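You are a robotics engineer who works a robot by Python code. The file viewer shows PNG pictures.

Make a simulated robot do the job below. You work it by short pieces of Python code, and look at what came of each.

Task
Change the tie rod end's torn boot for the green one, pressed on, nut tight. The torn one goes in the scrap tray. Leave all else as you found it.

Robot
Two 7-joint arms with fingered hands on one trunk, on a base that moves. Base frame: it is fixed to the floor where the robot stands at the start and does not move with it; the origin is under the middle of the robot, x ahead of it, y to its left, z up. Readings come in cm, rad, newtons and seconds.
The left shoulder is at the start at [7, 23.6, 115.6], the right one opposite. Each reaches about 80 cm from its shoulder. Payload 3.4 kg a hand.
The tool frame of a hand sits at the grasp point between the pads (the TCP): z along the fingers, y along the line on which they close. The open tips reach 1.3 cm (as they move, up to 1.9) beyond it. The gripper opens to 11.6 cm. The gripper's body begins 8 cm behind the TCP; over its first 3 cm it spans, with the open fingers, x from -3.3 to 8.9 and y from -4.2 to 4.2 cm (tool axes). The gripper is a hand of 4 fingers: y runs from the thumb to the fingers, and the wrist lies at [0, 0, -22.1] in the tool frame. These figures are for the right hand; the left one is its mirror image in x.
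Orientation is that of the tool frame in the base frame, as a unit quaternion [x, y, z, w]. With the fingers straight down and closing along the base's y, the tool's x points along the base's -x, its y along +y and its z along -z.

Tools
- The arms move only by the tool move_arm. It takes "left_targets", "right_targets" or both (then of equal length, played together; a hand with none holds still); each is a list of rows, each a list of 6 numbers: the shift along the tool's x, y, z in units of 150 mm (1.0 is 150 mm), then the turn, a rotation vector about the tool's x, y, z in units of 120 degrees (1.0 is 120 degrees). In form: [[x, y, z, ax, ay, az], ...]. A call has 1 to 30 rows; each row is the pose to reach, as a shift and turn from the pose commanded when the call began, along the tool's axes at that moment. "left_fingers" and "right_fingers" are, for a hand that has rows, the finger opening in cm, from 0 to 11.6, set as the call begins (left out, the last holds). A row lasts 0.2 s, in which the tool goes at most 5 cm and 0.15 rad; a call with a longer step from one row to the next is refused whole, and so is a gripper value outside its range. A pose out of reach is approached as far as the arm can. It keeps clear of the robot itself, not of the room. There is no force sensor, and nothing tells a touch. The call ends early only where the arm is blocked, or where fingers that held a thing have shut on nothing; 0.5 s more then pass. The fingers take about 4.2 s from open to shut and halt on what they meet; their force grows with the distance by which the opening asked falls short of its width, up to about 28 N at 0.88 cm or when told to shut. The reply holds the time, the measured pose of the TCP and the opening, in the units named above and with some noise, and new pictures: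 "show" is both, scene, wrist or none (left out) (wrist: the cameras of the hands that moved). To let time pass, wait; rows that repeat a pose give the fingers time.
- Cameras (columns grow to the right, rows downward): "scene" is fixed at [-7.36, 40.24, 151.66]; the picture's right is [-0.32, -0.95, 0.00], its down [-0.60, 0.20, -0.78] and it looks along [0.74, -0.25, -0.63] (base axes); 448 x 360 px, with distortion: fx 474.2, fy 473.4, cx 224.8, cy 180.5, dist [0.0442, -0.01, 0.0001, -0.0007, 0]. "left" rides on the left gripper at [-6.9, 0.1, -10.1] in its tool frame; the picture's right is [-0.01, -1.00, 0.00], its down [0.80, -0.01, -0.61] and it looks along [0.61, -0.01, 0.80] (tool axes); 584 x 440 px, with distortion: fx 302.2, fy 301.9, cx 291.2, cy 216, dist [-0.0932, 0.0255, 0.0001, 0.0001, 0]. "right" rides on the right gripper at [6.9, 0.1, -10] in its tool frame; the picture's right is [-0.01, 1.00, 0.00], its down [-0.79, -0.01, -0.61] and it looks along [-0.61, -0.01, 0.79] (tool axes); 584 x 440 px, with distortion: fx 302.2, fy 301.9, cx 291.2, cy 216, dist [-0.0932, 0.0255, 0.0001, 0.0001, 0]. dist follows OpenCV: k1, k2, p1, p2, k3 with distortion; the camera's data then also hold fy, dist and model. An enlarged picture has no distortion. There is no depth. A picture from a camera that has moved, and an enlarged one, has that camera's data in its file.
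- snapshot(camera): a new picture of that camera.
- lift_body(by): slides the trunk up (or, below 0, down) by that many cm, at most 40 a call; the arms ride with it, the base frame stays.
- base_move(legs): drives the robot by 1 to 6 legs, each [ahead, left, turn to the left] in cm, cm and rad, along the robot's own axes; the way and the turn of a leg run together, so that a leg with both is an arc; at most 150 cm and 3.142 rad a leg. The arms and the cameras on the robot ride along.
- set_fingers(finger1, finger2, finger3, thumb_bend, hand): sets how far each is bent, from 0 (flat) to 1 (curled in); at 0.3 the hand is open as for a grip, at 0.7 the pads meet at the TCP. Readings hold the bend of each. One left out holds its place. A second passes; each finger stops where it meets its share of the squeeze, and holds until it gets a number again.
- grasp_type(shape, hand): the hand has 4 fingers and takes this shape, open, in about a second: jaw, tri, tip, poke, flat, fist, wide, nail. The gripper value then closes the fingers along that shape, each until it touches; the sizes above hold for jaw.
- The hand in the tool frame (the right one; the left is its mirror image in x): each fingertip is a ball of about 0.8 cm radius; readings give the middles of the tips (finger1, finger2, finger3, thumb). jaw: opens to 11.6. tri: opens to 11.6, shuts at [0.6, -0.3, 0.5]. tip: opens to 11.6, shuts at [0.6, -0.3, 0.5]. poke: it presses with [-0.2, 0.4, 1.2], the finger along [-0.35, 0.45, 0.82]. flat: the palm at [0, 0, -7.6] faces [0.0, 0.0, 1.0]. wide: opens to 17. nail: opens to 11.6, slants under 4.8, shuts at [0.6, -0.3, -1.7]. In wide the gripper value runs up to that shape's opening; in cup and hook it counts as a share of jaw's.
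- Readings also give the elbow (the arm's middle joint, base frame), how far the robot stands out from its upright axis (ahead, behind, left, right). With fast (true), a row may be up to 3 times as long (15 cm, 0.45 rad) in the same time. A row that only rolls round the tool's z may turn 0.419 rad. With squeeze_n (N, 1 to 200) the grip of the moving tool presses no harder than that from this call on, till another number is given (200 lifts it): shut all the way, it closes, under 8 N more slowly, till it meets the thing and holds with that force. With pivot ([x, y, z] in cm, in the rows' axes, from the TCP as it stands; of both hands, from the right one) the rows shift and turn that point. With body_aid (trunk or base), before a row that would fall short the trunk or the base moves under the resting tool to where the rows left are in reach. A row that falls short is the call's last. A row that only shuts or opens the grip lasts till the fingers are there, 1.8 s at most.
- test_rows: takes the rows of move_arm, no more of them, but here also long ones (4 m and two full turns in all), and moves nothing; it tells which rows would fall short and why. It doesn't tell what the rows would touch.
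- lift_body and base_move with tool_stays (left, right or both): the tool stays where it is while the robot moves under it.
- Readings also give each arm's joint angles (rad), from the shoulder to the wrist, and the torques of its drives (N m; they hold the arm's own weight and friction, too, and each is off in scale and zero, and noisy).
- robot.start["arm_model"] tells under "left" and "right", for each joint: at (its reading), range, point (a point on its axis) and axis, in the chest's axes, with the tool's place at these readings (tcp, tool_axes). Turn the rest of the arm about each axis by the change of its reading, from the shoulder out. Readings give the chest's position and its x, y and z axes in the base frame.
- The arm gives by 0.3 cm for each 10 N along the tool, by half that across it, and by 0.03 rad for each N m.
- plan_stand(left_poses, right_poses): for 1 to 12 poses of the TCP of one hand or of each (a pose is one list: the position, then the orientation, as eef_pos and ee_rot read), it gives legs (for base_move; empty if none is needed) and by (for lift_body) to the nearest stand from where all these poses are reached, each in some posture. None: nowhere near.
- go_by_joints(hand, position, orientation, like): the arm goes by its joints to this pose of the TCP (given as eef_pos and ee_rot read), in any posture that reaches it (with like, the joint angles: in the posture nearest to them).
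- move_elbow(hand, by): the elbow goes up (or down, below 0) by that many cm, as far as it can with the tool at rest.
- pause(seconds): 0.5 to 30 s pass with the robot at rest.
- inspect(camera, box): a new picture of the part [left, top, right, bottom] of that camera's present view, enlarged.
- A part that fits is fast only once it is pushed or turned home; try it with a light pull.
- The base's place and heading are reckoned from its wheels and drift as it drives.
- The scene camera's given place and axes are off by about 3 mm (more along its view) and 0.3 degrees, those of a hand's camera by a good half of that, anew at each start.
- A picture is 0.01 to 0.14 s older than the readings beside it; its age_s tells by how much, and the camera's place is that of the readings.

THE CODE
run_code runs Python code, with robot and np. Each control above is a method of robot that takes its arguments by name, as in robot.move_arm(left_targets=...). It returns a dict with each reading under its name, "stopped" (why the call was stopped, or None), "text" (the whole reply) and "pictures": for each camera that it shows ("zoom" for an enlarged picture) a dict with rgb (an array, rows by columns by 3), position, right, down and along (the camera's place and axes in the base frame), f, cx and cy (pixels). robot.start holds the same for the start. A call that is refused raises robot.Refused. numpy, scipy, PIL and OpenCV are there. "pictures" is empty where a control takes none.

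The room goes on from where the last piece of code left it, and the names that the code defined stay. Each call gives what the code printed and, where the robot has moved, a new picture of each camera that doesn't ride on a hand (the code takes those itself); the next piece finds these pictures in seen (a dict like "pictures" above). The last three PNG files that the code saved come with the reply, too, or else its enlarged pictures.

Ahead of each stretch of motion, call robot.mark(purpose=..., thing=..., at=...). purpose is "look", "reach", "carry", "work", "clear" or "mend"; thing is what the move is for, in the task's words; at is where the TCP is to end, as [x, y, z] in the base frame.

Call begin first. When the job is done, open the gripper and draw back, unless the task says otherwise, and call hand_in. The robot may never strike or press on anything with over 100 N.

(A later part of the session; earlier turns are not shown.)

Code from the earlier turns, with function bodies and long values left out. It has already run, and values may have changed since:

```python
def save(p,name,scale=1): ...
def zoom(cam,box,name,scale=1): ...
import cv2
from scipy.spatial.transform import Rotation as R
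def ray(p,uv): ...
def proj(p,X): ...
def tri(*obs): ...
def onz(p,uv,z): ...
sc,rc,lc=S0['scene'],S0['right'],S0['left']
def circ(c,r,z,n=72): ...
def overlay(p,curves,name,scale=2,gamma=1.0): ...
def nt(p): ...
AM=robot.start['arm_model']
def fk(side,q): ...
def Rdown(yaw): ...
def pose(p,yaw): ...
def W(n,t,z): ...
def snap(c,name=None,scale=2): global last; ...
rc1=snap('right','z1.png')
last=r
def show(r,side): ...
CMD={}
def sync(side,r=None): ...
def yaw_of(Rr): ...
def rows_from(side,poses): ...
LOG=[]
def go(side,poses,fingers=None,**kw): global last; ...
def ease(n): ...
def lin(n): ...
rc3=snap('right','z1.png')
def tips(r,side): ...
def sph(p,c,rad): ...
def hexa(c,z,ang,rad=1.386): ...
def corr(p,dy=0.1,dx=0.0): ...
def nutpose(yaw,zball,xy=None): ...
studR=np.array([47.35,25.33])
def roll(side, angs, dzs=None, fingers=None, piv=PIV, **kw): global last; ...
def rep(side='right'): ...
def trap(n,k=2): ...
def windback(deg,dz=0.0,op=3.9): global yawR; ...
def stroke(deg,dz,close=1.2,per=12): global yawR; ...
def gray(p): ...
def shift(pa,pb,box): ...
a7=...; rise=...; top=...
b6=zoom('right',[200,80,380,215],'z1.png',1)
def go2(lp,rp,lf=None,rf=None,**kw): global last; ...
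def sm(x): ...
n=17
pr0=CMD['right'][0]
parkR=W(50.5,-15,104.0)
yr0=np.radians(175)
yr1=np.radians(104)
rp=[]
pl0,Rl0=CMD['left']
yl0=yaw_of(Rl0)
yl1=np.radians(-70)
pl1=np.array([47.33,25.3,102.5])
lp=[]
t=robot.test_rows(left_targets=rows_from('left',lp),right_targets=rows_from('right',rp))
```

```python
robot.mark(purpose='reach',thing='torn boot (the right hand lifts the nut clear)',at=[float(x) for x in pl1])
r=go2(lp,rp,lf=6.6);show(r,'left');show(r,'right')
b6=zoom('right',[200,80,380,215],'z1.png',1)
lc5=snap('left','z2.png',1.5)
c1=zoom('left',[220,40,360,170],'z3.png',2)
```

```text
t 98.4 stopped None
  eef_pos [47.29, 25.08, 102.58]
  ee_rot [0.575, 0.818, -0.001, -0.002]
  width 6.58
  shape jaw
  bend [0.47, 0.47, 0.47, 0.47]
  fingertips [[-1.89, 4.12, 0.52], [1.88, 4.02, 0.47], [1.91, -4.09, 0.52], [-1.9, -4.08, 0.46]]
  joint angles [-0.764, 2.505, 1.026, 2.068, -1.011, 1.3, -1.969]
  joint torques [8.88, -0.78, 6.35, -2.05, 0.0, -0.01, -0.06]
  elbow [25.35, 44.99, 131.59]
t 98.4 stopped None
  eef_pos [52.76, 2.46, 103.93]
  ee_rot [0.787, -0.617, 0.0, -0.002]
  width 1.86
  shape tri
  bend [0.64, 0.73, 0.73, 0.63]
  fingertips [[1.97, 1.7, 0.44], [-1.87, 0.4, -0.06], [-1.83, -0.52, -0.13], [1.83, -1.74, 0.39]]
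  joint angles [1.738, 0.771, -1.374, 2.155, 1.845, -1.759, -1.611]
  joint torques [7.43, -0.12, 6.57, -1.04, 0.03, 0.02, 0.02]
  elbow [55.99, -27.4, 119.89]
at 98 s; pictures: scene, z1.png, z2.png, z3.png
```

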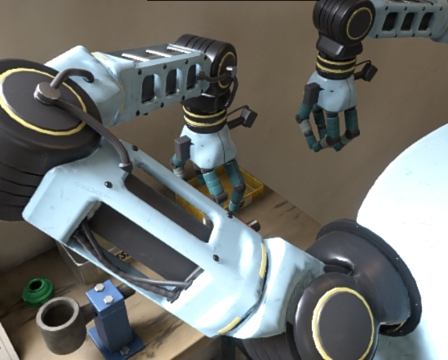

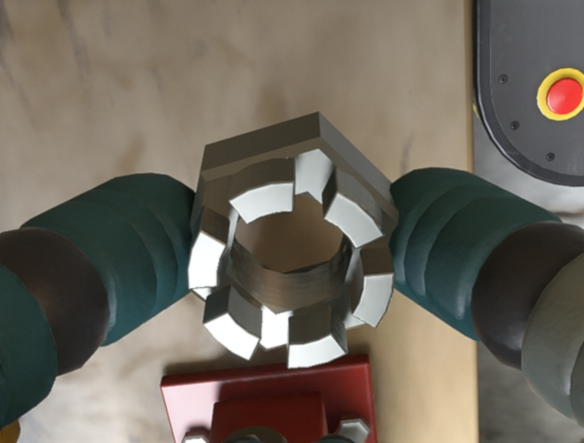

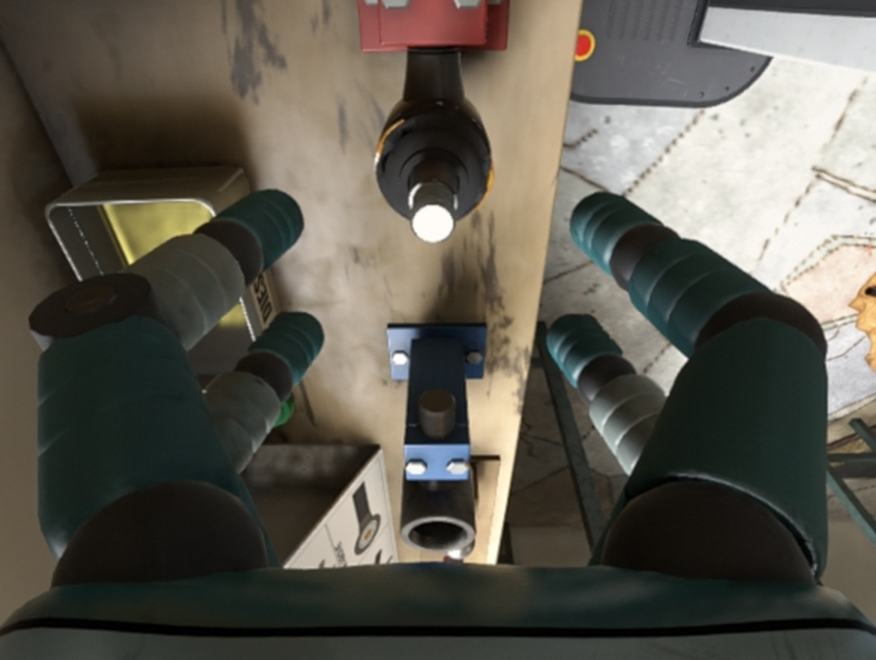

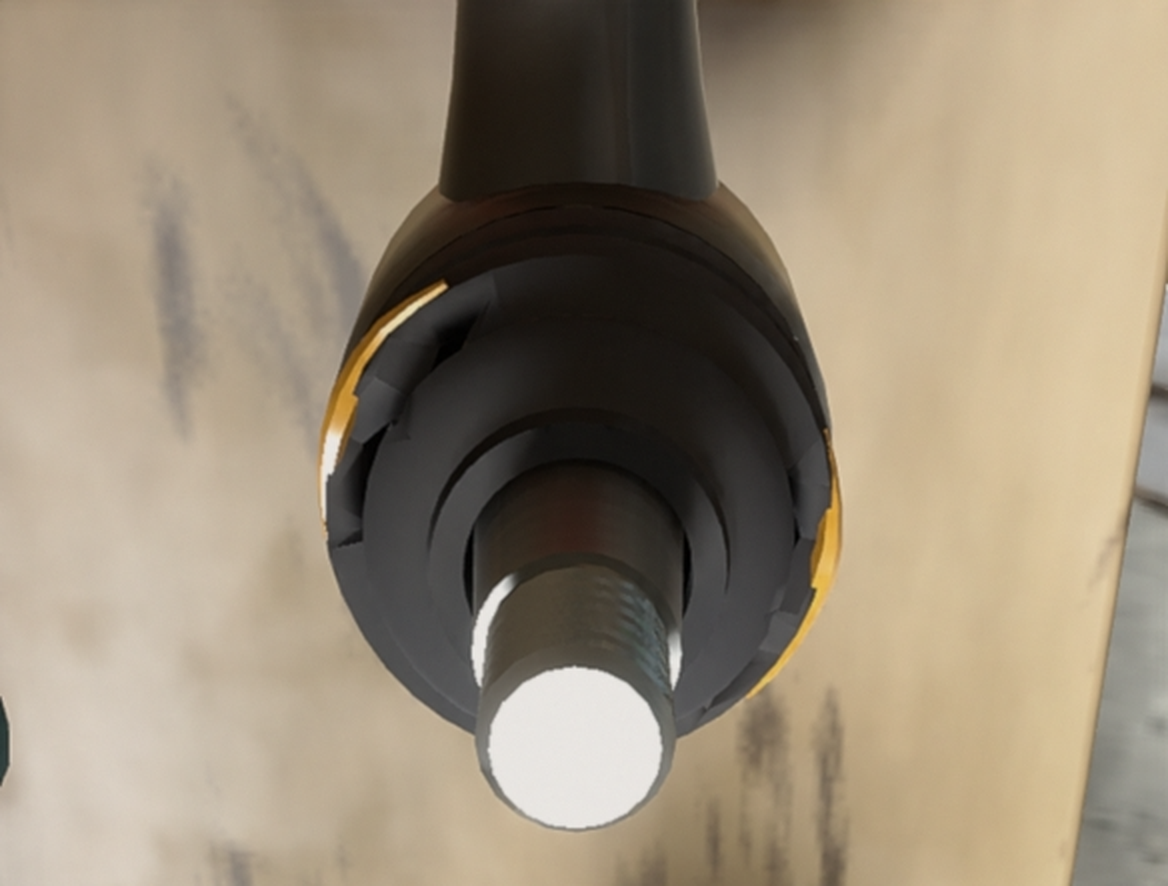

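```python
for z in [97.7,97.85,98.0]:
    print(z,onz(c1,(575.5/2,746/2),z),'dia',np.linalg.norm(onz(c1,(488/2,746/2),z)-onz(c1,(663/2,746/2),z)))
print(c1['position'],CMD['left'][0]+CMD['left'][1].apply([-6.9,0.1,-10.1]))
studL=onz(c1,(575.5/2,746/2),97.85)[:2]
c2=zoom('left',[140,60,440,260],'z1.png',2)
overlay(c2,[sph(c2,t,0.8) for t in tips(last,'left')]+[circ(studL,1.1,94.05),circ(studL,2.6,91.15),circ(studL,2.55,92.3)],'z1.png',2,0.5)
d1=zoom('right',[245,285,335,360],'z2.png',2)
overlay(corr(d1),[circ(studR,0.68,97.85),circ(studR,1.4,94.05),circ(studR,2.6,91.15),circ(studR,2.55,92.3)],'z3.png',2,0.5)
overlay(d1,[],'z2.png',2,0.5)
```

```text
97.7 [47.469 25.132 97.7  ] dia 1.4296568142634871
97.85 [47.492 25.066 97.85 ] dia 1.415254630103679
98.0 [47.515 25.001 98.   ] dia 1.4008524459438707
[ 49.78  18.6  112.59] [ 49.784  18.85  112.6  ]
at 98 s; pictures: z1.png, z3.png, z2.png
```

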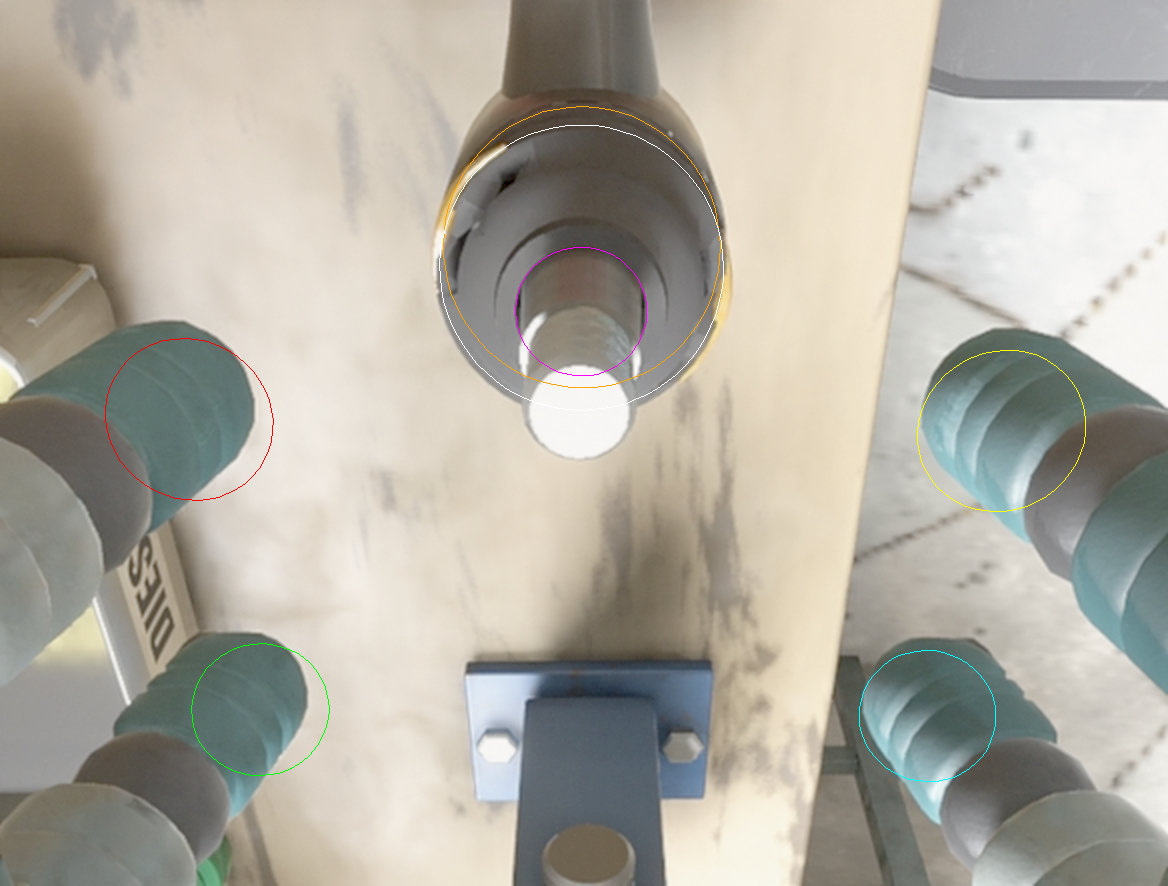

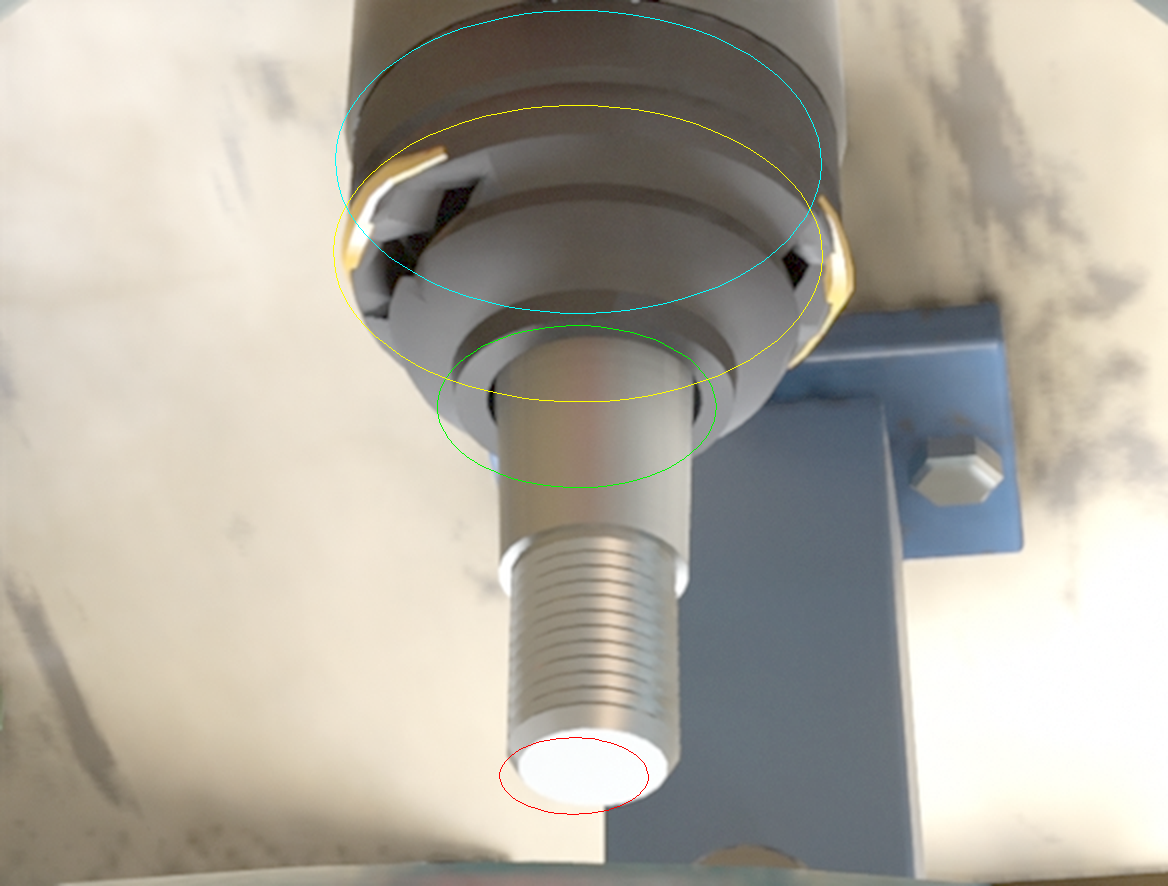

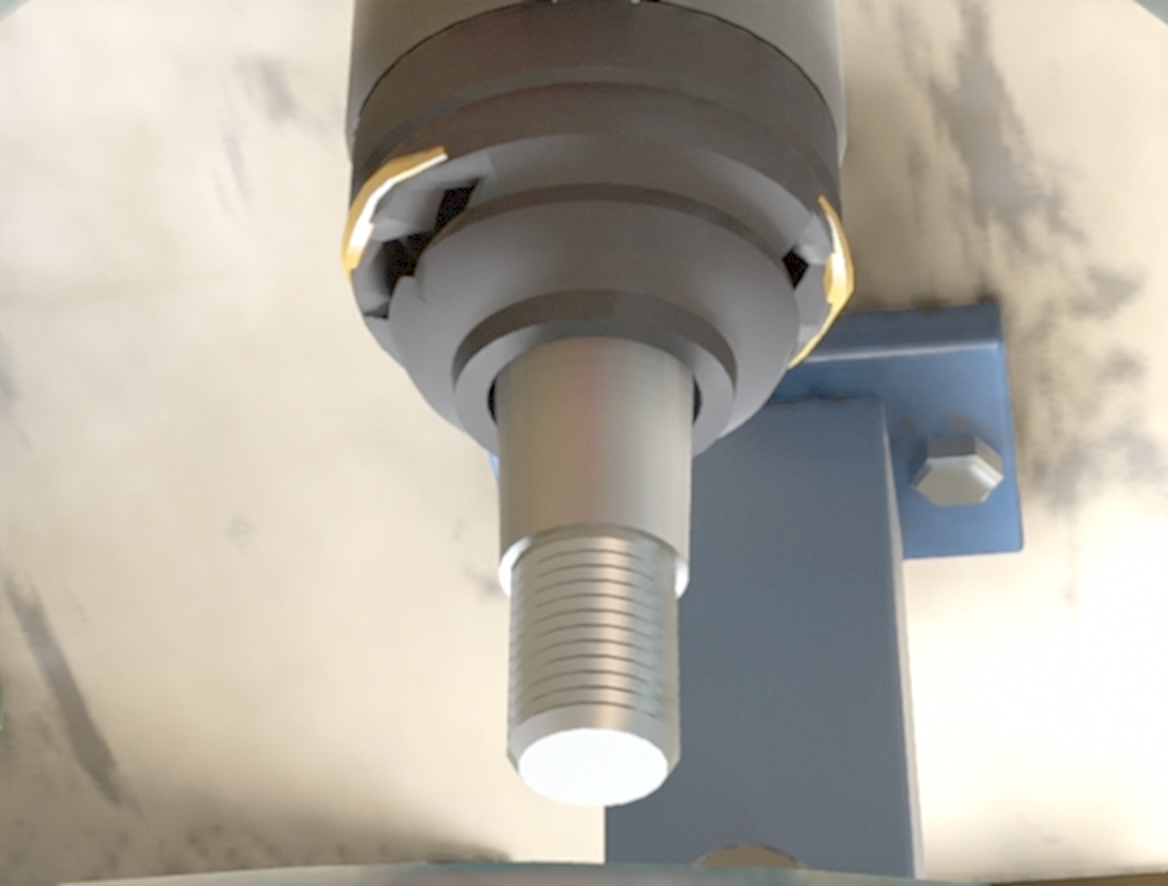

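```python
ref_side=zoom('right',[235,270,345,355],'ref_side.png',1)
def corrL(p): return corr(p,0.09,0.2)
p0,R0=CMD['left'];p1=np.array([47.35,25.36,92.4])
robot.mark(purpose='reach',thing='torn boot',at=[float(x) for x in p1])
r=go('left',[(p0+(p1-p0)*s,R0) for s in ease(7)],5.6);show(r,'left')
c3=zoom('left',[170,95,410,275],'z1.png',2)
overlay(corrL(c3),[sph(corrL(c3),t,0.8) for t in tips(last,'left')]+[circ(last['left_eef_pos'],1.1,94.05),circ(last['left_eef_pos'],2.6,91.15),circ(last['left_eef_pos'],2.55,92.55)],'z1.png',2,0.5)
d2=zoom('right',[235,270,345,355],'z2.png',1.5)
```

```text
t 100.4 stopped None
  eef_pos [47.17, 25.13, 92.7]
  ee_rot [0.574, 0.819, 0.0, -0.002]
  width 5.55
  shape jaw
  bend [0.51, 0.51, 0.51, 0.51]
  fingertips [[-1.85, 3.62, 0.42], [1.91, 3.58, 0.51], [1.84, -3.69, 0.57], [-1.94, -3.59, 0.55]]
  joint angles [-0.937, 2.56, 0.894, 2.122, -1.237, 1.079, -1.868]
  joint torques [8.97, -0.43, 6.22, -1.12, -0.12, -0.06, -0.07]
  elbow [28.34, 45.21, 128.57]
at 100 s; pictures: scene, ref_side.png, z1.png, z2.png
```

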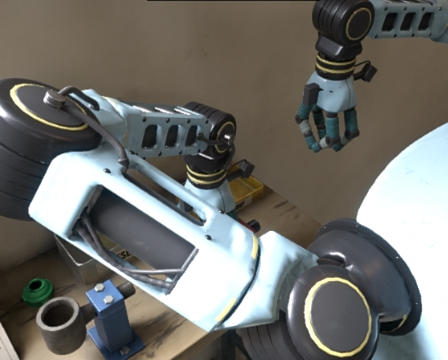

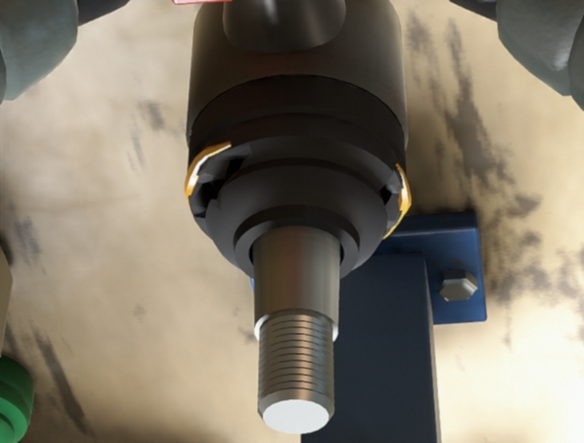

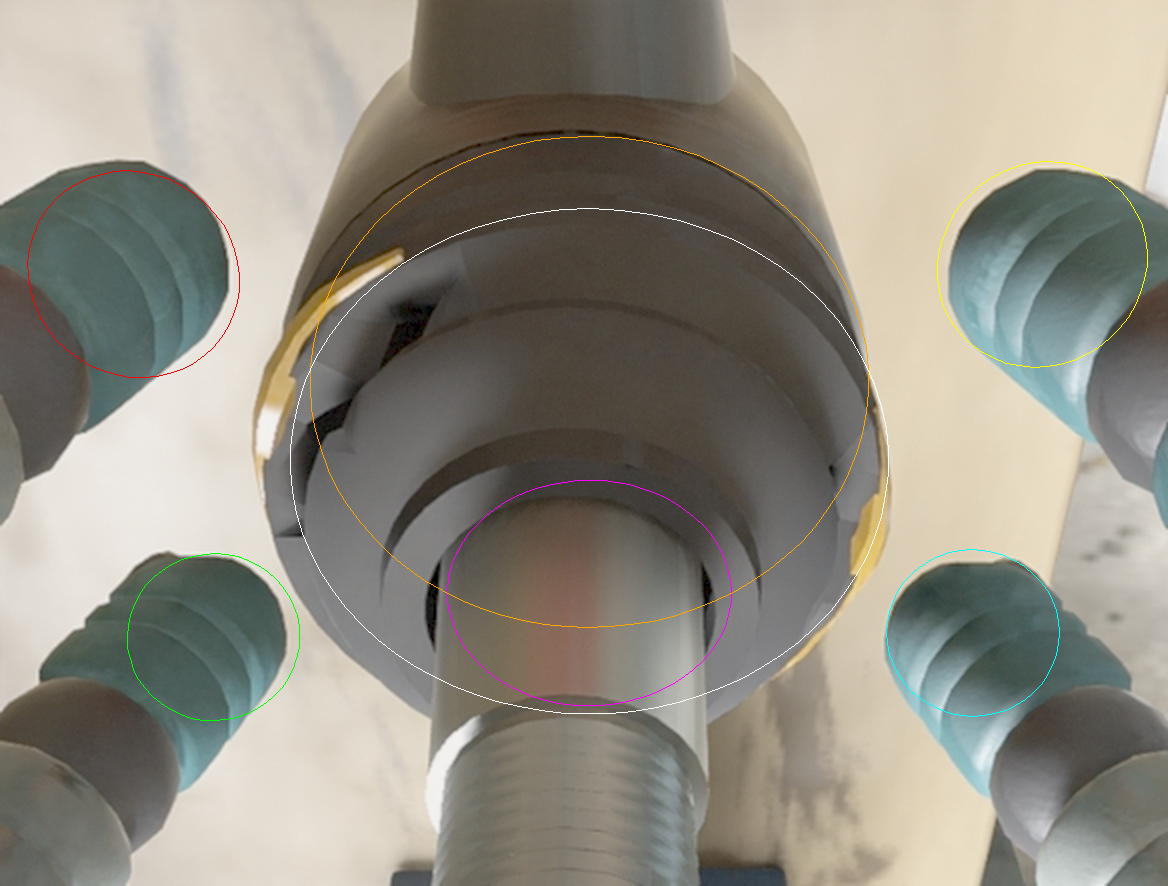

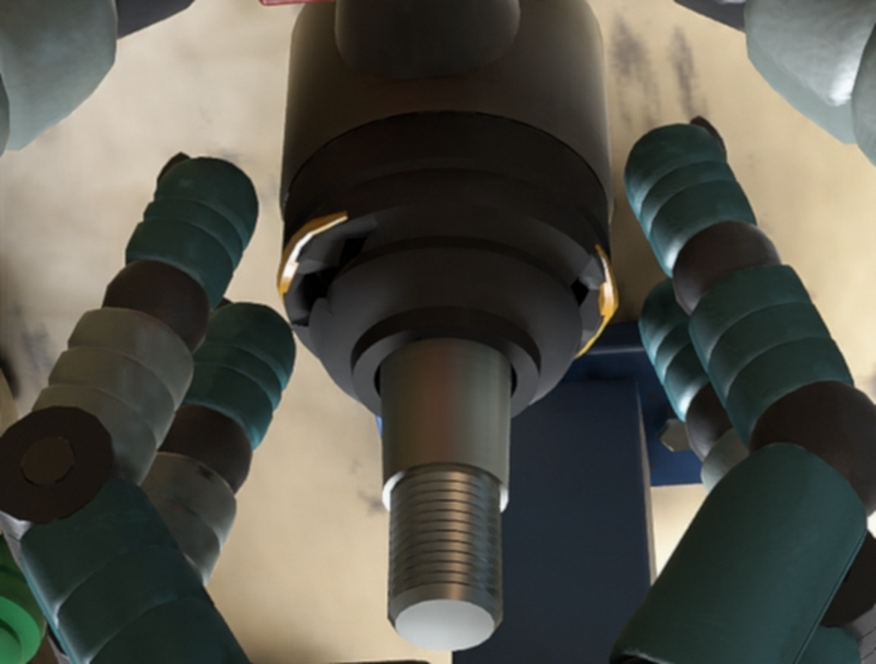

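```python
p0,R0=CMD['left'];p1=p0+W(0.15,0.06,-0.25)
r=go('left',[(p1,R0),(p1,R0)],2.6);show(r,'left')
c3=zoom('left',[170,95,410,275],'z1.png',1.5)
d2=zoom('right',[235,270,345,355],'z2.png',1.5)
```

```text
t 101.4 stopped None
  eef_pos [47.33, 25.22, 92.3]
  ee_rot [0.575, 0.818, 0.0, -0.001]
  width 3.51
  shape jaw
  bend [0.59, 0.59, 0.6, 0.58]
  fingertips [[-1.89, 2.46, 0.42], [1.85, 2.41, 0.41], [1.94, -2.34, 0.43], [-1.86, -2.38, 0.48]]
  joint angles [-0.944, 2.56, 0.887, 2.121, -1.248, 1.07, -1.869]
  joint torques [9.44, -1.25, 5.85, -1.15, -0.23, 0.24, -0.05]
  elbow [28.56, 45.03, 128.62]
at 101 s; pictures: scene, z1.png, z2.png
```

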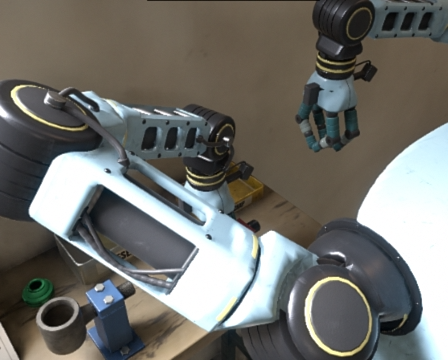

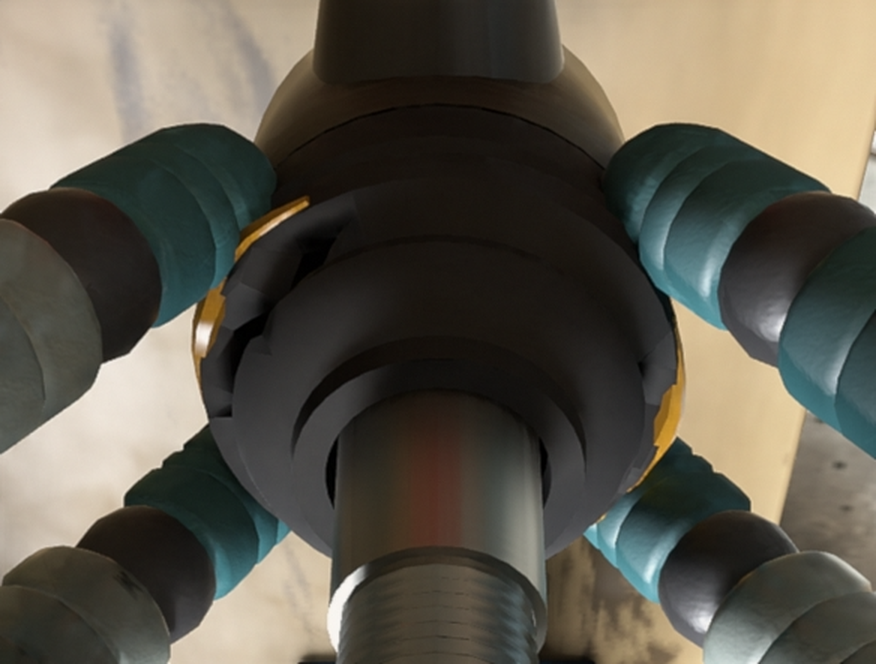

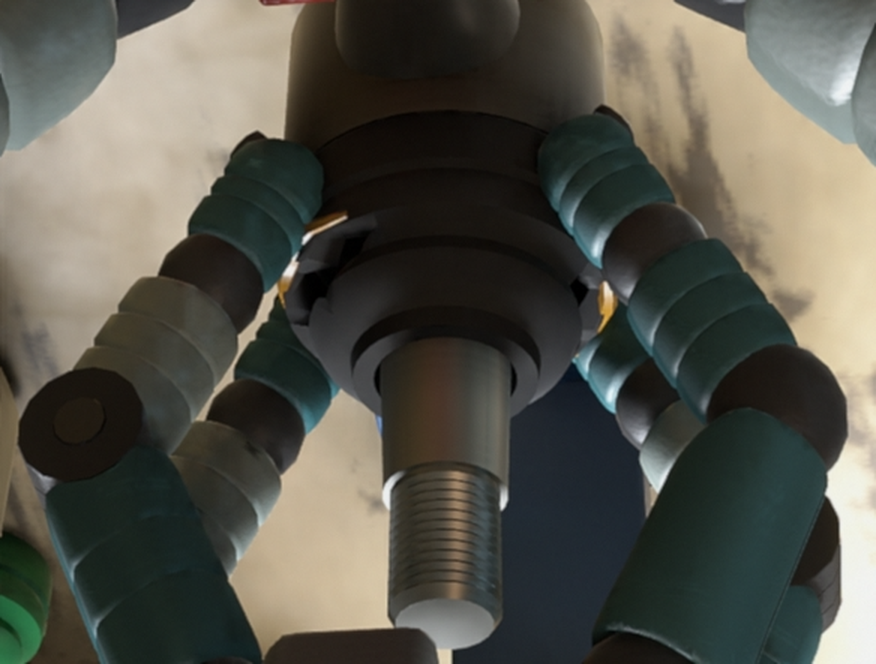

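```python
seat_hand=c3;SEAT_CMD=CMD['left'][0].copy();seat_read=last
p0,R0=CMD['left']
robot.mark(purpose='work',thing='torn boot',at=[47.33,25.22,94.6])
r=go('left',[(p0+[0,0,dz],R0) for dz in [0.25,0.55,0.9,1.3,1.8,2.3]]);show(r,'left')
c3=zoom('left',[170,95,410,275],'z1.png',1.5)
d2=zoom('right',[235,270,345,355],'z2.png',1.5)
```

```text
t 103.1 stopped None
  eef_pos [47.33, 25.38, 94.6]
  ee_rot [0.575, 0.818, 0.0, -0.001]
  width 3.52
  shape jaw
  bend [0.59, 0.6, 0.6, 0.58]
  fingertips [[-1.89, 2.46, 0.42], [1.85, 2.41, 0.41], [1.94, -2.34, 0.43], [-1.93, -2.32, 0.28]]
  joint angles [-0.899, 2.543, 0.916, 2.121, -1.192, 1.119, -1.894]
  joint torques [9.51, -1.18, 6.58, -1.5, 0.08, 0.12, -0.12]
  elbow [27.64, 45.3, 129.26]
at 103 s; pictures: scene, z1.png, z2.png
```

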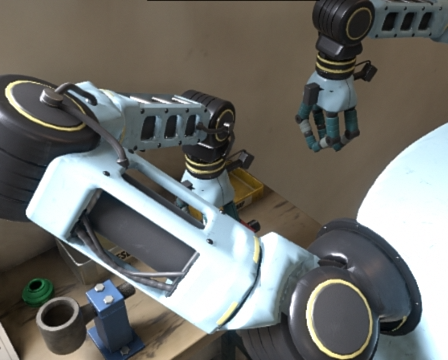

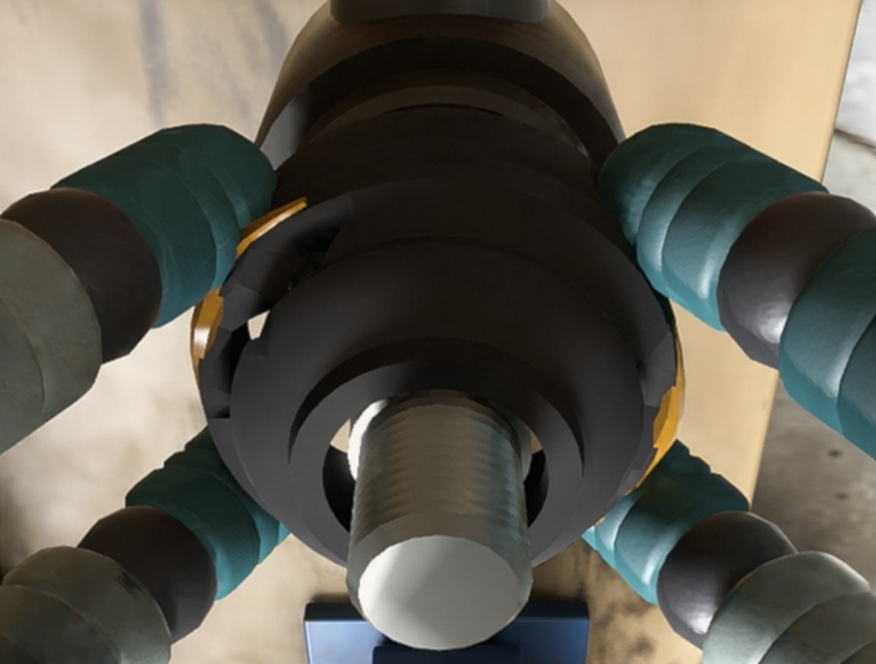

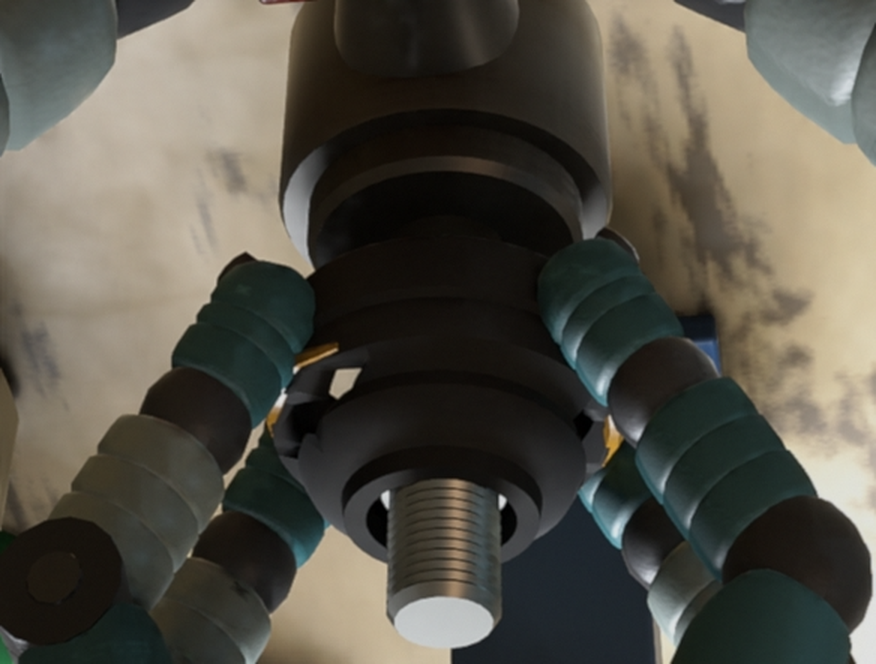

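```python
for ua,ub in [((868,185),(543,213)),((1138,38),(550,365)),((1147,322),(352,371))]:
    X,e=tri((corr(rc3),np.array(ua)/2),(corr(rc1),np.array(ub)/2));print(X,nt(X),e)
print(nt(onz(corr(rc1),(315/2,228/2),85.9)))
from scipy.interpolate import CubicSpline,PchipInterpolator
def path(wps,ns):
    # wps: list of [x,y,z,yaw]; ns: rows per leg
    t=np.r_[0,np.cumsum(ns)];f=PchipInterpolator(t,np.array(wps,float))
    Q=f(np.arange(1,t[-1]+1));D=np.diff(np.vstack([wps[0],Q]),axis=0)
    print('max step',np.linalg.norm(D[:,:3],axis=1).max().round(2),np.abs(D[:,3]).max().round(3),len(Q))
    return [(q[:3],Rdown(q[3])) for q in Q]
p0,R0=CMD['left'];y0=np.radians(-70)
tray=W(68.6,-6.0,83.9)
P=path([[*p0,y0],[p0[0],p0[1],100.2,y0],[*W(60,2,101),y0],[*W(68.6,-6,92),y0],[*tray,y0]],[4,4,5,5])
ys=np.interp(np.arange(1,19),[0,4,14,18],np.radians([-70,-70,12,12]))
P=[(p,Rdown(y)) for (p,_),y in zip(P,ys)]
print(robot.test_rows(left_targets=rows_from('left',P))['text'])
print(last['chest position'])
```

```text
[59.015 22.084 87.376] [63.   1.2] [0.193, 0.193]
[69.802 26.013 86.602] [74.5  1.4] [0.004, 0.004]
[76.676 11.432 84.9  ] [ 76.1 -14.7] [0.046, 0.046]
[ 64.1 -14.3]
max step 3.69 0.0 18
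left hand would fall short: row 7, 8, 9, 10, 11, 12, 13, 14, 15, 16, 17, 18 (row 7: joint 1, 2 at its end (1 is at the shoulder); short by 1.6 cm and 0.07 rad; another posture of the arm reaches the last pose; with body_aid the robot looks for a place from which the rows are in reach)
left fingertips at the last pose, as now bent (base frame): [[68.0, 19.7, 83.6], [64.3, 18.9, 83.6], [65.3, 14.3, 83.6], [69.0, 15.0, 83.7]]
[15.62, 1.27, 115.69]
at 103 s; pictures: scene
```

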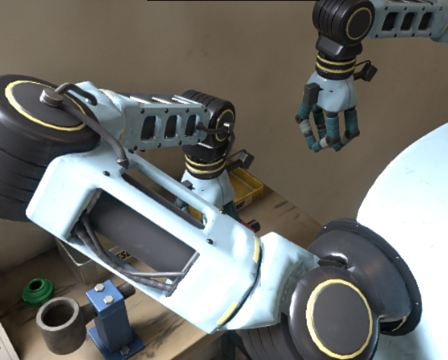

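```python
from scipy.optimize import least_squares
def chest(r=None):
    r=r or last
    return np.array(r['chest position']),np.array(r['chest axes']).T
def fkw(side,q,ch=None):
    c,A=ch or chest();p,Rm,P=fk(side,q);return c+A@p,A@Rm,P@A.T+c
def ik(side,p,Rr,q0,ch=None,margin=0.0):
    rg=np.array(AM[side]['range']);lo,hi=rg[:,0]+margin,rg[:,1]-margin
    def f(q):
        a,B,_=fkw(side,q,ch);return np.r_[a-p,30*(R.from_matrix(B)*Rr.inv()).as_rotvec(),0.1*(q-q0)]
    s=least_squares(f,np.clip(q0,lo+1e-4,hi-1e-4),bounds=(lo,hi));return s.x,np.linalg.norm(s.fun[:6])
qL=np.array(last['left_joint angles']);print(fkw('left',qL)[0])
qa,e=ik('left',np.array([47.33,25.3,104]),Rdown(np.radians(-70)),qL);print(qa,e)
qb,e=ik('left',W(64,0,104),Rdown(np.radians(0)),np.array([1.8,0.2,-1.7,1.2,-1.5,1.5,-0.5]));print(qb,e)
for s in np.linspace(0,1,11):
    p,B,Pp=fkw('left',qa+(qb-qa)*s);print(round(s,1),nt(p),p[2].round(1),B[:,2])
c,A=chest();b=np.array([*last['robot x, y, heading'][:2],0])
for dphi,dn,dt in [(-0.3,0,0),(-0.4,0,0),(-0.5,0,0),(-0.6,0,0),(0,0,-15),(0,0,-20),(0,3,-20),(0,0,-25)]:
    Rz=R.from_euler('z',dphi).as_matrix();ch=(b+Rz@(c-b)+W(dn,dt,0),Rz@A)
    print(dphi,dn,dt,ik('left',W(68.6,-5.5,83.9),Rdown(0.1),qL,ch,0.03))
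print('leg',nt(onz(sc,(612/2,545/2),78)),nt(onz(sc,(612/2,545/2),76)),nt(onz(rc,(557/2,85/2),0)))
```

```text
[47.177 25.074 94.719]
[-0.759  2.486  1.049  2.048 -0.995  1.338 -1.988] 0.00019070391769058638
[ 1.833  0.312 -1.596  1.405 -1.333  1.664 -0.82 ] 0.00017826142875710272
0.0 [53.   8.1] 104.0 [ 0.  0. -1.]
0.1 [57.7 18.6] 108.1 [ 0.117  0.019 -0.993]
0.2 [58.7 27.7] 110.1 [ 0.217 -0.028 -0.976]
0.3 [58.3 33.4] 109.1 [ 0.307 -0.135 -0.942]
0.4 [58.6 34.7] 106.0 [ 0.37  -0.283 -0.885]
0.5 [60.3 31.5] 102.8 [ 0.379 -0.441 -0.814]
0.6 [62.5 24.7] 101.0 [ 0.313 -0.568 -0.761]
0.7 [64.  16.2] 101.0 [ 0.188 -0.616 -0.765]
0.8 [64.1  8.3] 101.8 [ 0.055 -0.544 -0.837]
0.9 [63.6  2.5] 102.7 [-0.021 -0.332 -0.943]
1.0 [64. -0.] 104.0 [ 0.  0. -1.]
-0.3 0 0 (array([-1.122,  2.536,  0.763,  1.757, -1.268,  0.902, -0.607]), np.float64(5.856523184903224))
-0.4 0 0 (array([-1.122,  2.536,  0.694,  1.71 , -1.226,  0.91 , -0.592]), np.float64(2.4231810034398267))
-0.5 0 0 (array([-1.066,  2.536,  0.552,  1.71 , -1.148,  0.861, -0.595]), np.float64(0.0008683245228548285))
-0.6 0 0 (array([-0.957,  2.409,  0.422,  1.819, -1.193,  0.828, -0.551]), np.float64(0.0010119558451699385))
0 0 -15 (array([-1.122,  2.536,  0.774,  1.733, -1.257,  0.894, -0.928]), np.float64(7.38505525834383))
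0 0 -20 (array([-1.122,  2.536,  0.711,  1.656, -1.199,  0.903, -1.044]), np.float64(4.959247455079394))
0 3 -20 (array([-1.122,  2.536,  0.71 ,  1.714, -1.232,  0.909, -0.98 ]), np.float64(3.2713299926774866))
0 0 -25 (array([-1.122,  2.536,  0.636,  1.566, -1.12 ,  0.905, -1.183]), np.float64(2.932315648131012))
leg [ 45.1 -10.4] [ 46.2 -11.8] [ 48.7 -14.8]
at 103 s; pictures: none, as the robot has not moved
```

```python
p0,R0=CMD['left']
mid=W(58.5,6.5,100.8)
print(ik('left',mid,Rdown(np.radians(-46)),qL,None,0.01))
P=path([[*p0,y0],[p0[0],p0[1],100.0,y0],[*mid,y0]],[4,3])
ys=np.radians([-70,-70,-70,-70,-62,-54,-46])
P=[(p,Rdown(y)) for (p,_),y in zip(P,ys)]
tt=robot.test_rows(left_targets=rows_from('left',P))['text'];print(tt)
if tt.startswith('every'):
    robot.mark(purpose='carry',thing='torn boot',at=[float(x) for x in tray])
    r=go('left',P);show(r,'left')
    if not r['stopped']:
        r=robot.base_move(legs=[[0,0,-0.55]],tool_stays='both');last=r;print(r['text'])
    lc6=snap('left','z1.png',1.5);rc6=snap('right','z2.png',1.5)
```

```text
(array([-1.065,  2.556,  1.215,  1.832, -1.179,  1.412, -1.584]), np.float64(0.0013997151915913443))
max step 2.62 0.0 7
every row is in reach
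left fingertips at the last pose, as now bent (base frame): [[56.0, 25.7, 100.5], [53.4, 28.4, 100.5], [50.0, 25.2, 100.5], [52.5, 22.4, 100.6]]
t 105.1 stopped None
  eef_pos [52.82, 25.34, 100.81]
  ee_rot [0.389, 0.921, -0.002, 0.0]
  width 3.51
  shape jaw
  bend [0.59, 0.6, 0.6, 0.58]
  fingertips [[-1.89, 2.46, 0.42], [1.96, 2.28, 0.4], [1.94, -2.34, 0.43], [-1.88, -2.32, 0.3]]
  joint angles [-1.061, 2.557, 1.223, 1.847, -1.175, 1.415, -1.564]
  joint torques [9.96, -1.63, 7.68, -1.23, -0.1, -0.02, -0.06]
  elbow [29.82, 45.4, 126.61]
clock: 111.1
left_eef_pos: [53.01, 25.64, 100.73]
left_ee_rot: [0.391, 0.92, 0.0, -0.001]
left_width: 3.52
left_shape: jaw
left_bend: [0.59, 0.6, 0.6, 0.58]
left_fingertips: [[-1.89, 2.46, 0.42], [1.96, 2.28, 0.4], [1.94, -2.34, 0.43], [-1.9, -2.38, 0.45]]
left_joint angles: [-0.738, 1.569, 1.033, 2.379, -1.358, 1.775, -1.346]
left_joint torques: [4.69, 4.29, 6.6, -0.45, -0.03, 0.0, -0.07]
left_elbow: [35.01, 49.08, 116.41]
right_eef_pos: [52.77, 2.63, 104.0]
right_ee_rot: [0.787, -0.617, 0.0, 0.001]
right_width: 1.82
right_shape: tri
right_bend: [0.65, 0.73, 0.73, 0.63]
right_fingertips: [[1.97, 1.62, 0.39], [-1.87, 0.4, -0.06], [-1.83, -0.52, -0.13], [1.83, -1.75, 0.52]]
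right_joint angles: [1.756, 0.023, -1.417, 1.58, 1.759, -1.723, -1.998]
right_joint torques: [8.74, 1.93, 7.39, -0.64, 0.01, 0.02, 0.02]
right_elbow: [44.09, -26.45, 120.89]
trunk travel left (down, up): [-66.2, 27.8]
robot x, y, heading: [15.64, 1.43, -0.197]
stands out: [42.8, 26.3, 57.7, 29.0]
chest position: [15.6, 1.34, 115.51]
chest axes: [[0.9802, -0.198, -0.0022], [0.198, 0.9802, -0.0016], [0.0025, 0.0012, 1.0]]
at 111 s; pictures: scene, z1.png, z2.png
```

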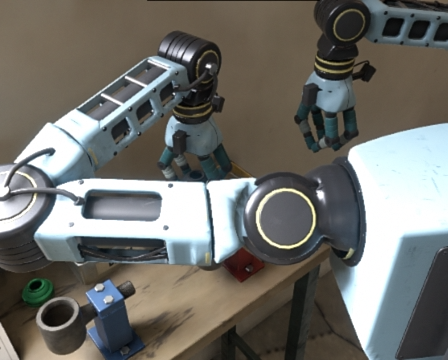

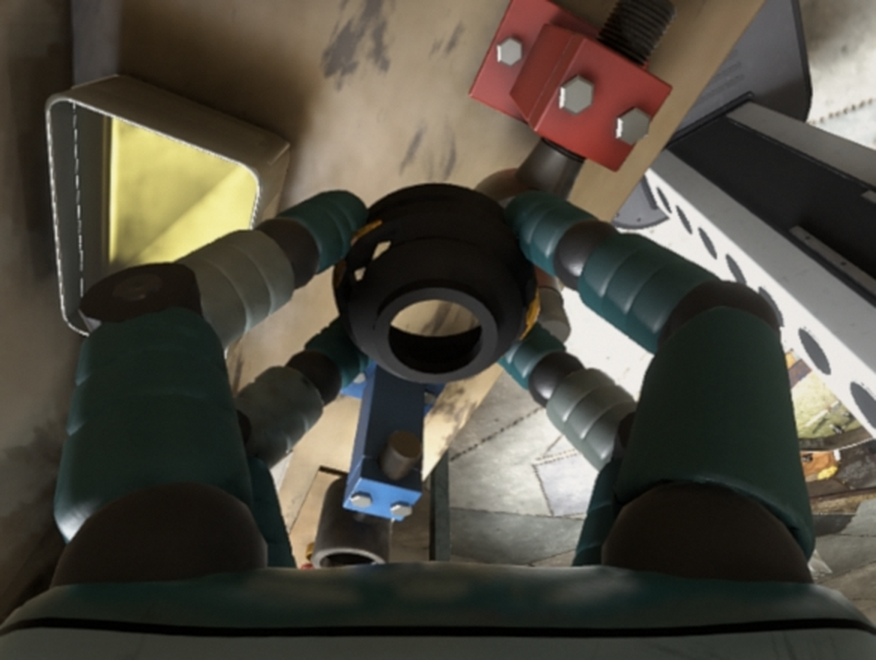

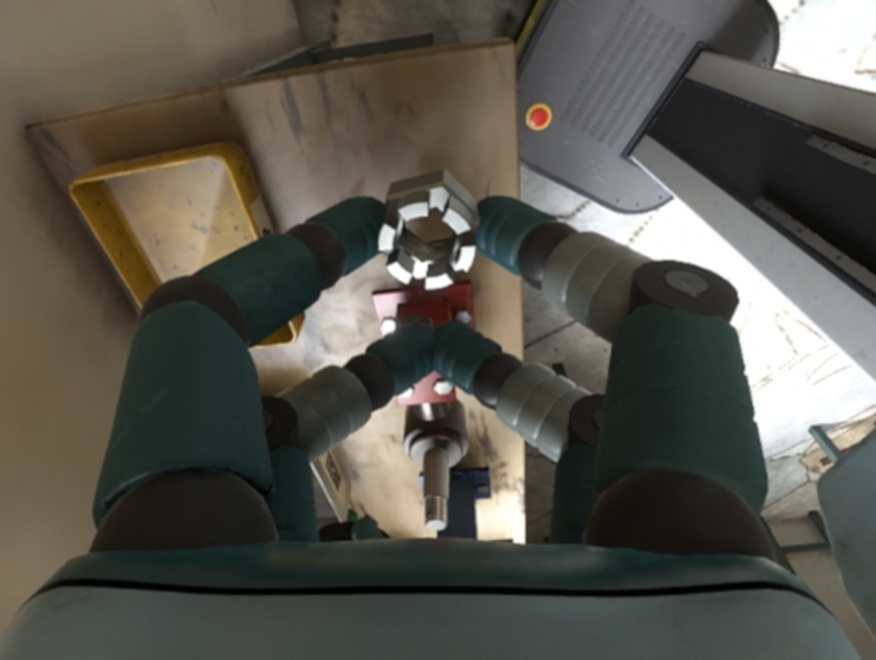

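```python
for ua,ub in [((73,184),(352,371)),((228,150),(317,229)),((293,341),(543,213))]:
    X,e=tri((corr(rc6),np.array(ua)/1.5),(corr(rc1),np.array(ub)/2));print(X,nt(X),e)
print('stud',onz(corr(rc6),(435/1.5,524/1.5),97.85))
sync('left');sync('right')
p0,R0=CMD['left'];y0=yaw_of(R0)
tray=W(68.8,-6.0,83.75);y2=np.radians(8)
P=path([[*p0,y0],[*W(67.5,-4.8,95),y2],[*W(68.8,-6,89),y2],[*tray,y2]],[6,3,4])
ys=np.interp(np.arange(1,14),[0,8,13],[y0,y2,y2])
P=[(p,Rdown(y)) for (p,_),y in zip(P,ys)]
tt=robot.test_rows(left_targets=rows_from('left',P))['text'];print(tt)
```

```text
[76.366 11.451 84.916] [ 75.8 -14.6] [0.201, 0.201]
[65.892  7.278 83.913] [ 64.6 -15. ] [0.258, 0.258]
[60.039 22.187 84.548] [64.  1.] [0.324, 0.324]
stud [47.269 25.041 97.85 ]
max step 3.5 0.252 13
every row is in reach
left fingertips at the last pose, as now bent (base frame): [[68.3, 19.6, 83.5], [64.6, 19.0, 83.4], [65.2, 14.4, 83.4], [69.0, 14.8, 83.4]]
at 111 s; pictures: scene
```

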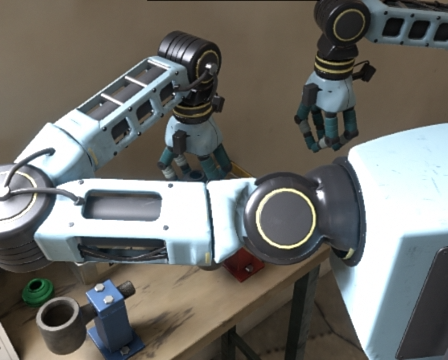

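```python
tray=W(69.0,-6.4,83.9)
P=path([[*p0,y0],[*W(67.7,-5.1,95),y0],[*W(69,-6.4,89),y0],[*tray,y0]],[7,3,4])
ys=np.interp(np.arange(1,15),[0,9,14],[y0,y2,y2])
P=[(p,Rdown(y)) for (p,_),y in zip(P,ys)]
robot.mark(purpose='carry',thing='torn boot',at=[float(x) for x in tray])
r=go('left',P);show(r,'left');print(tray)
lc7=snap('left','z1.png',1.5);d3=zoom('right',[30,80,230,240],'z2.png',1.5)
```

```text
max step 3.06 0.0 14
t 115.4 stopped None
  eef_pos [66.84, 16.89, 83.91]
  ee_rot [-0.069, 0.998, -0.001, 0.0]
  width 3.51
  shape jaw
  bend [0.59, 0.6, 0.6, 0.58]
  fingertips [[-1.89, 2.46, 0.42], [1.96, 2.28, 0.4], [1.94, -2.34, 0.43], [-1.9, -2.38, 0.45]]
  joint angles [-1.112, 2.381, 0.668, 1.766, -1.312, 0.965, -0.459]
  joint torques [10.63, 0.72, 6.5, -0.8, -0.08, 0.0, -0.11]
  elbow [50.1, 36.38, 122.91]
[67.208 16.882 83.9  ]
at 115 s; pictures: scene, z1.png, z2.png
```

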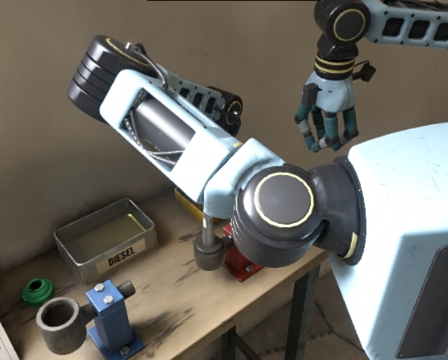

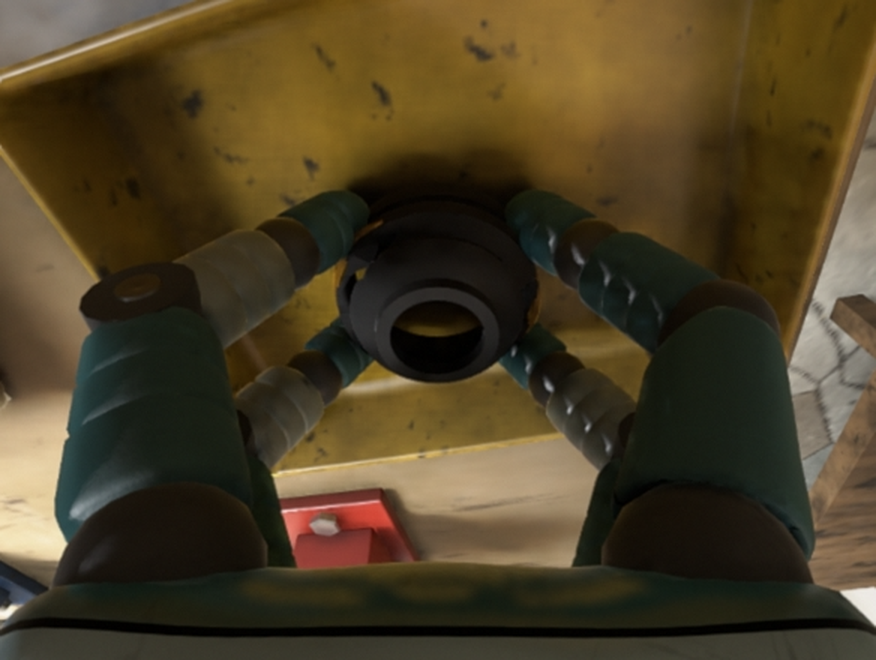

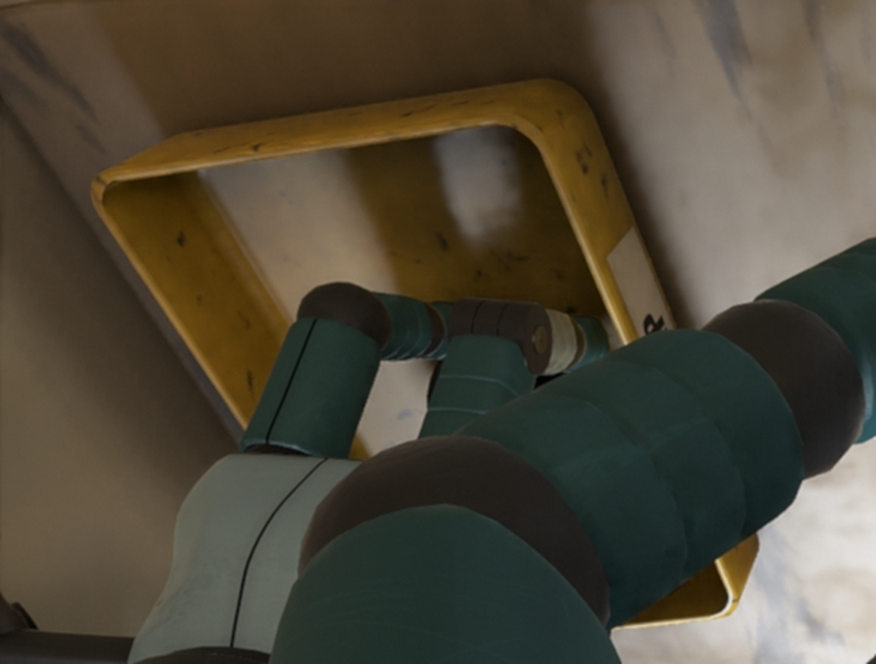

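```python
p0,R0=CMD['left'];up=W(68,-4,97.5)
robot.mark(purpose='clear',thing='torn boot',at=[float(x) for x in up])
P=path([[*p0,0],[p0[0],p0[1],89,0],[*up,0]],[3,5])
ys=np.radians([8,8,8,0,-8.3,-16.6,-25,-33])
P=[(p0,R0)]+[(p,Rdown(y)) for (p,_),y in zip(P,ys)]
tt=robot.test_rows(left_targets=rows_from('left',P))['text'];print(tt)
assert tt.startswith('every')
r=go('left',P,5.5);show(r,'left')
d3=zoom('right',[30,80,230,240],'z3.png',1)
assert not r['stopped']
robot.mark(purpose='reach',thing='green boot',at=[53.5,54.35,83.7])
r=robot.base_move(legs=[[0,0,0.49]],tool_stays='right');last=r;print(r['text'])
sync('left');sync('right')
lc8=snap('left','z1.png',1.5);rc8=snap('right','z2.png',1.5)
```

```text
max step 1.88 0.0 8
every row is in reach
left fingertips at the last pose, as now bent (base frame): [[68.3, 19.5, 97.2], [65.0, 21.5, 97.2], [62.5, 17.7, 97.2], [65.6, 15.5, 97.2]]
t 118.7 stopped None
  eef_pos [65.38, 18.66, 97.48]
  ee_rot [0.283, 0.959, 0.0, 0.001]
  width 5.53
  shape jaw
  bend [0.51, 0.51, 0.51, 0.51]
  fingertips [[-1.91, 3.48, 0.52], [1.87, 3.64, 0.46], [1.9, -3.53, 0.52], [-1.88, -3.54, 0.53]]
  joint angles [-0.843, 2.183, 0.815, 1.887, -1.232, 1.339, -1.211]
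  joint torques [8.59, 1.9, 7.65, -0.98, -0.01, -0.06, -0.08]
  elbow [45.03, 40.93, 125.95]
clock: 123.2
left_eef_pos: [50.88, 40.53, 97.37]
left_ee_rot: [0.037, 0.999, -0.001, 0.001]
left_width: 5.53
left_shape: jaw
left_bend: [0.51, 0.51, 0.51, 0.51]
left_fingertips: [[-1.91, 3.48, 0.52], [1.87, 3.64, 0.46], [1.9, -3.53, 0.52], [-1.88, -3.54, 0.53]]
left_joint angles: [-0.84, 2.18, 0.817, 1.887, -1.23, 1.34, -1.215]
left_joint torques: [9.17, 2.69, 7.45, -1.07, -0.05, 0.0, -0.07]
left_elbow: [22.31, 50.58, 125.45]
right_eef_pos: [52.72, 2.93, 103.92]
right_ee_rot: [0.792, -0.61, -0.002, 0.0]
right_width: 1.83
right_shape: tri
right_bend: [0.64, 0.73, 0.73, 0.63]
right_fingertips: [[1.89, 1.76, 0.41], [-1.87, 0.4, -0.06], [-1.83, -0.52, -0.13], [1.84, -1.79, 0.47]]
right_joint angles: [1.723, 0.677, -1.365, 2.093, 1.827, -1.768, -1.644]
right_joint torques: [8.19, 0.57, 7.06, -0.78, 0.08, -0.07, 0.0]
right_elbow: [55.51, -26.68, 119.67]
trunk travel left (down, up): [-66.1, 27.9]
robot x, y, heading: [15.35, 1.27, 0.306]
stands out: [54.9, 26.3, 52.6, 45.0]
chest position: [15.56, 1.33, 115.42]
chest axes: [[0.955, 0.2967, -0.0026], [-0.2967, 0.955, -0.0006], [0.0023, 0.0013, 1.0]]
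at 123 s; pictures: scene, z3.png, z1.png, z2.png
```

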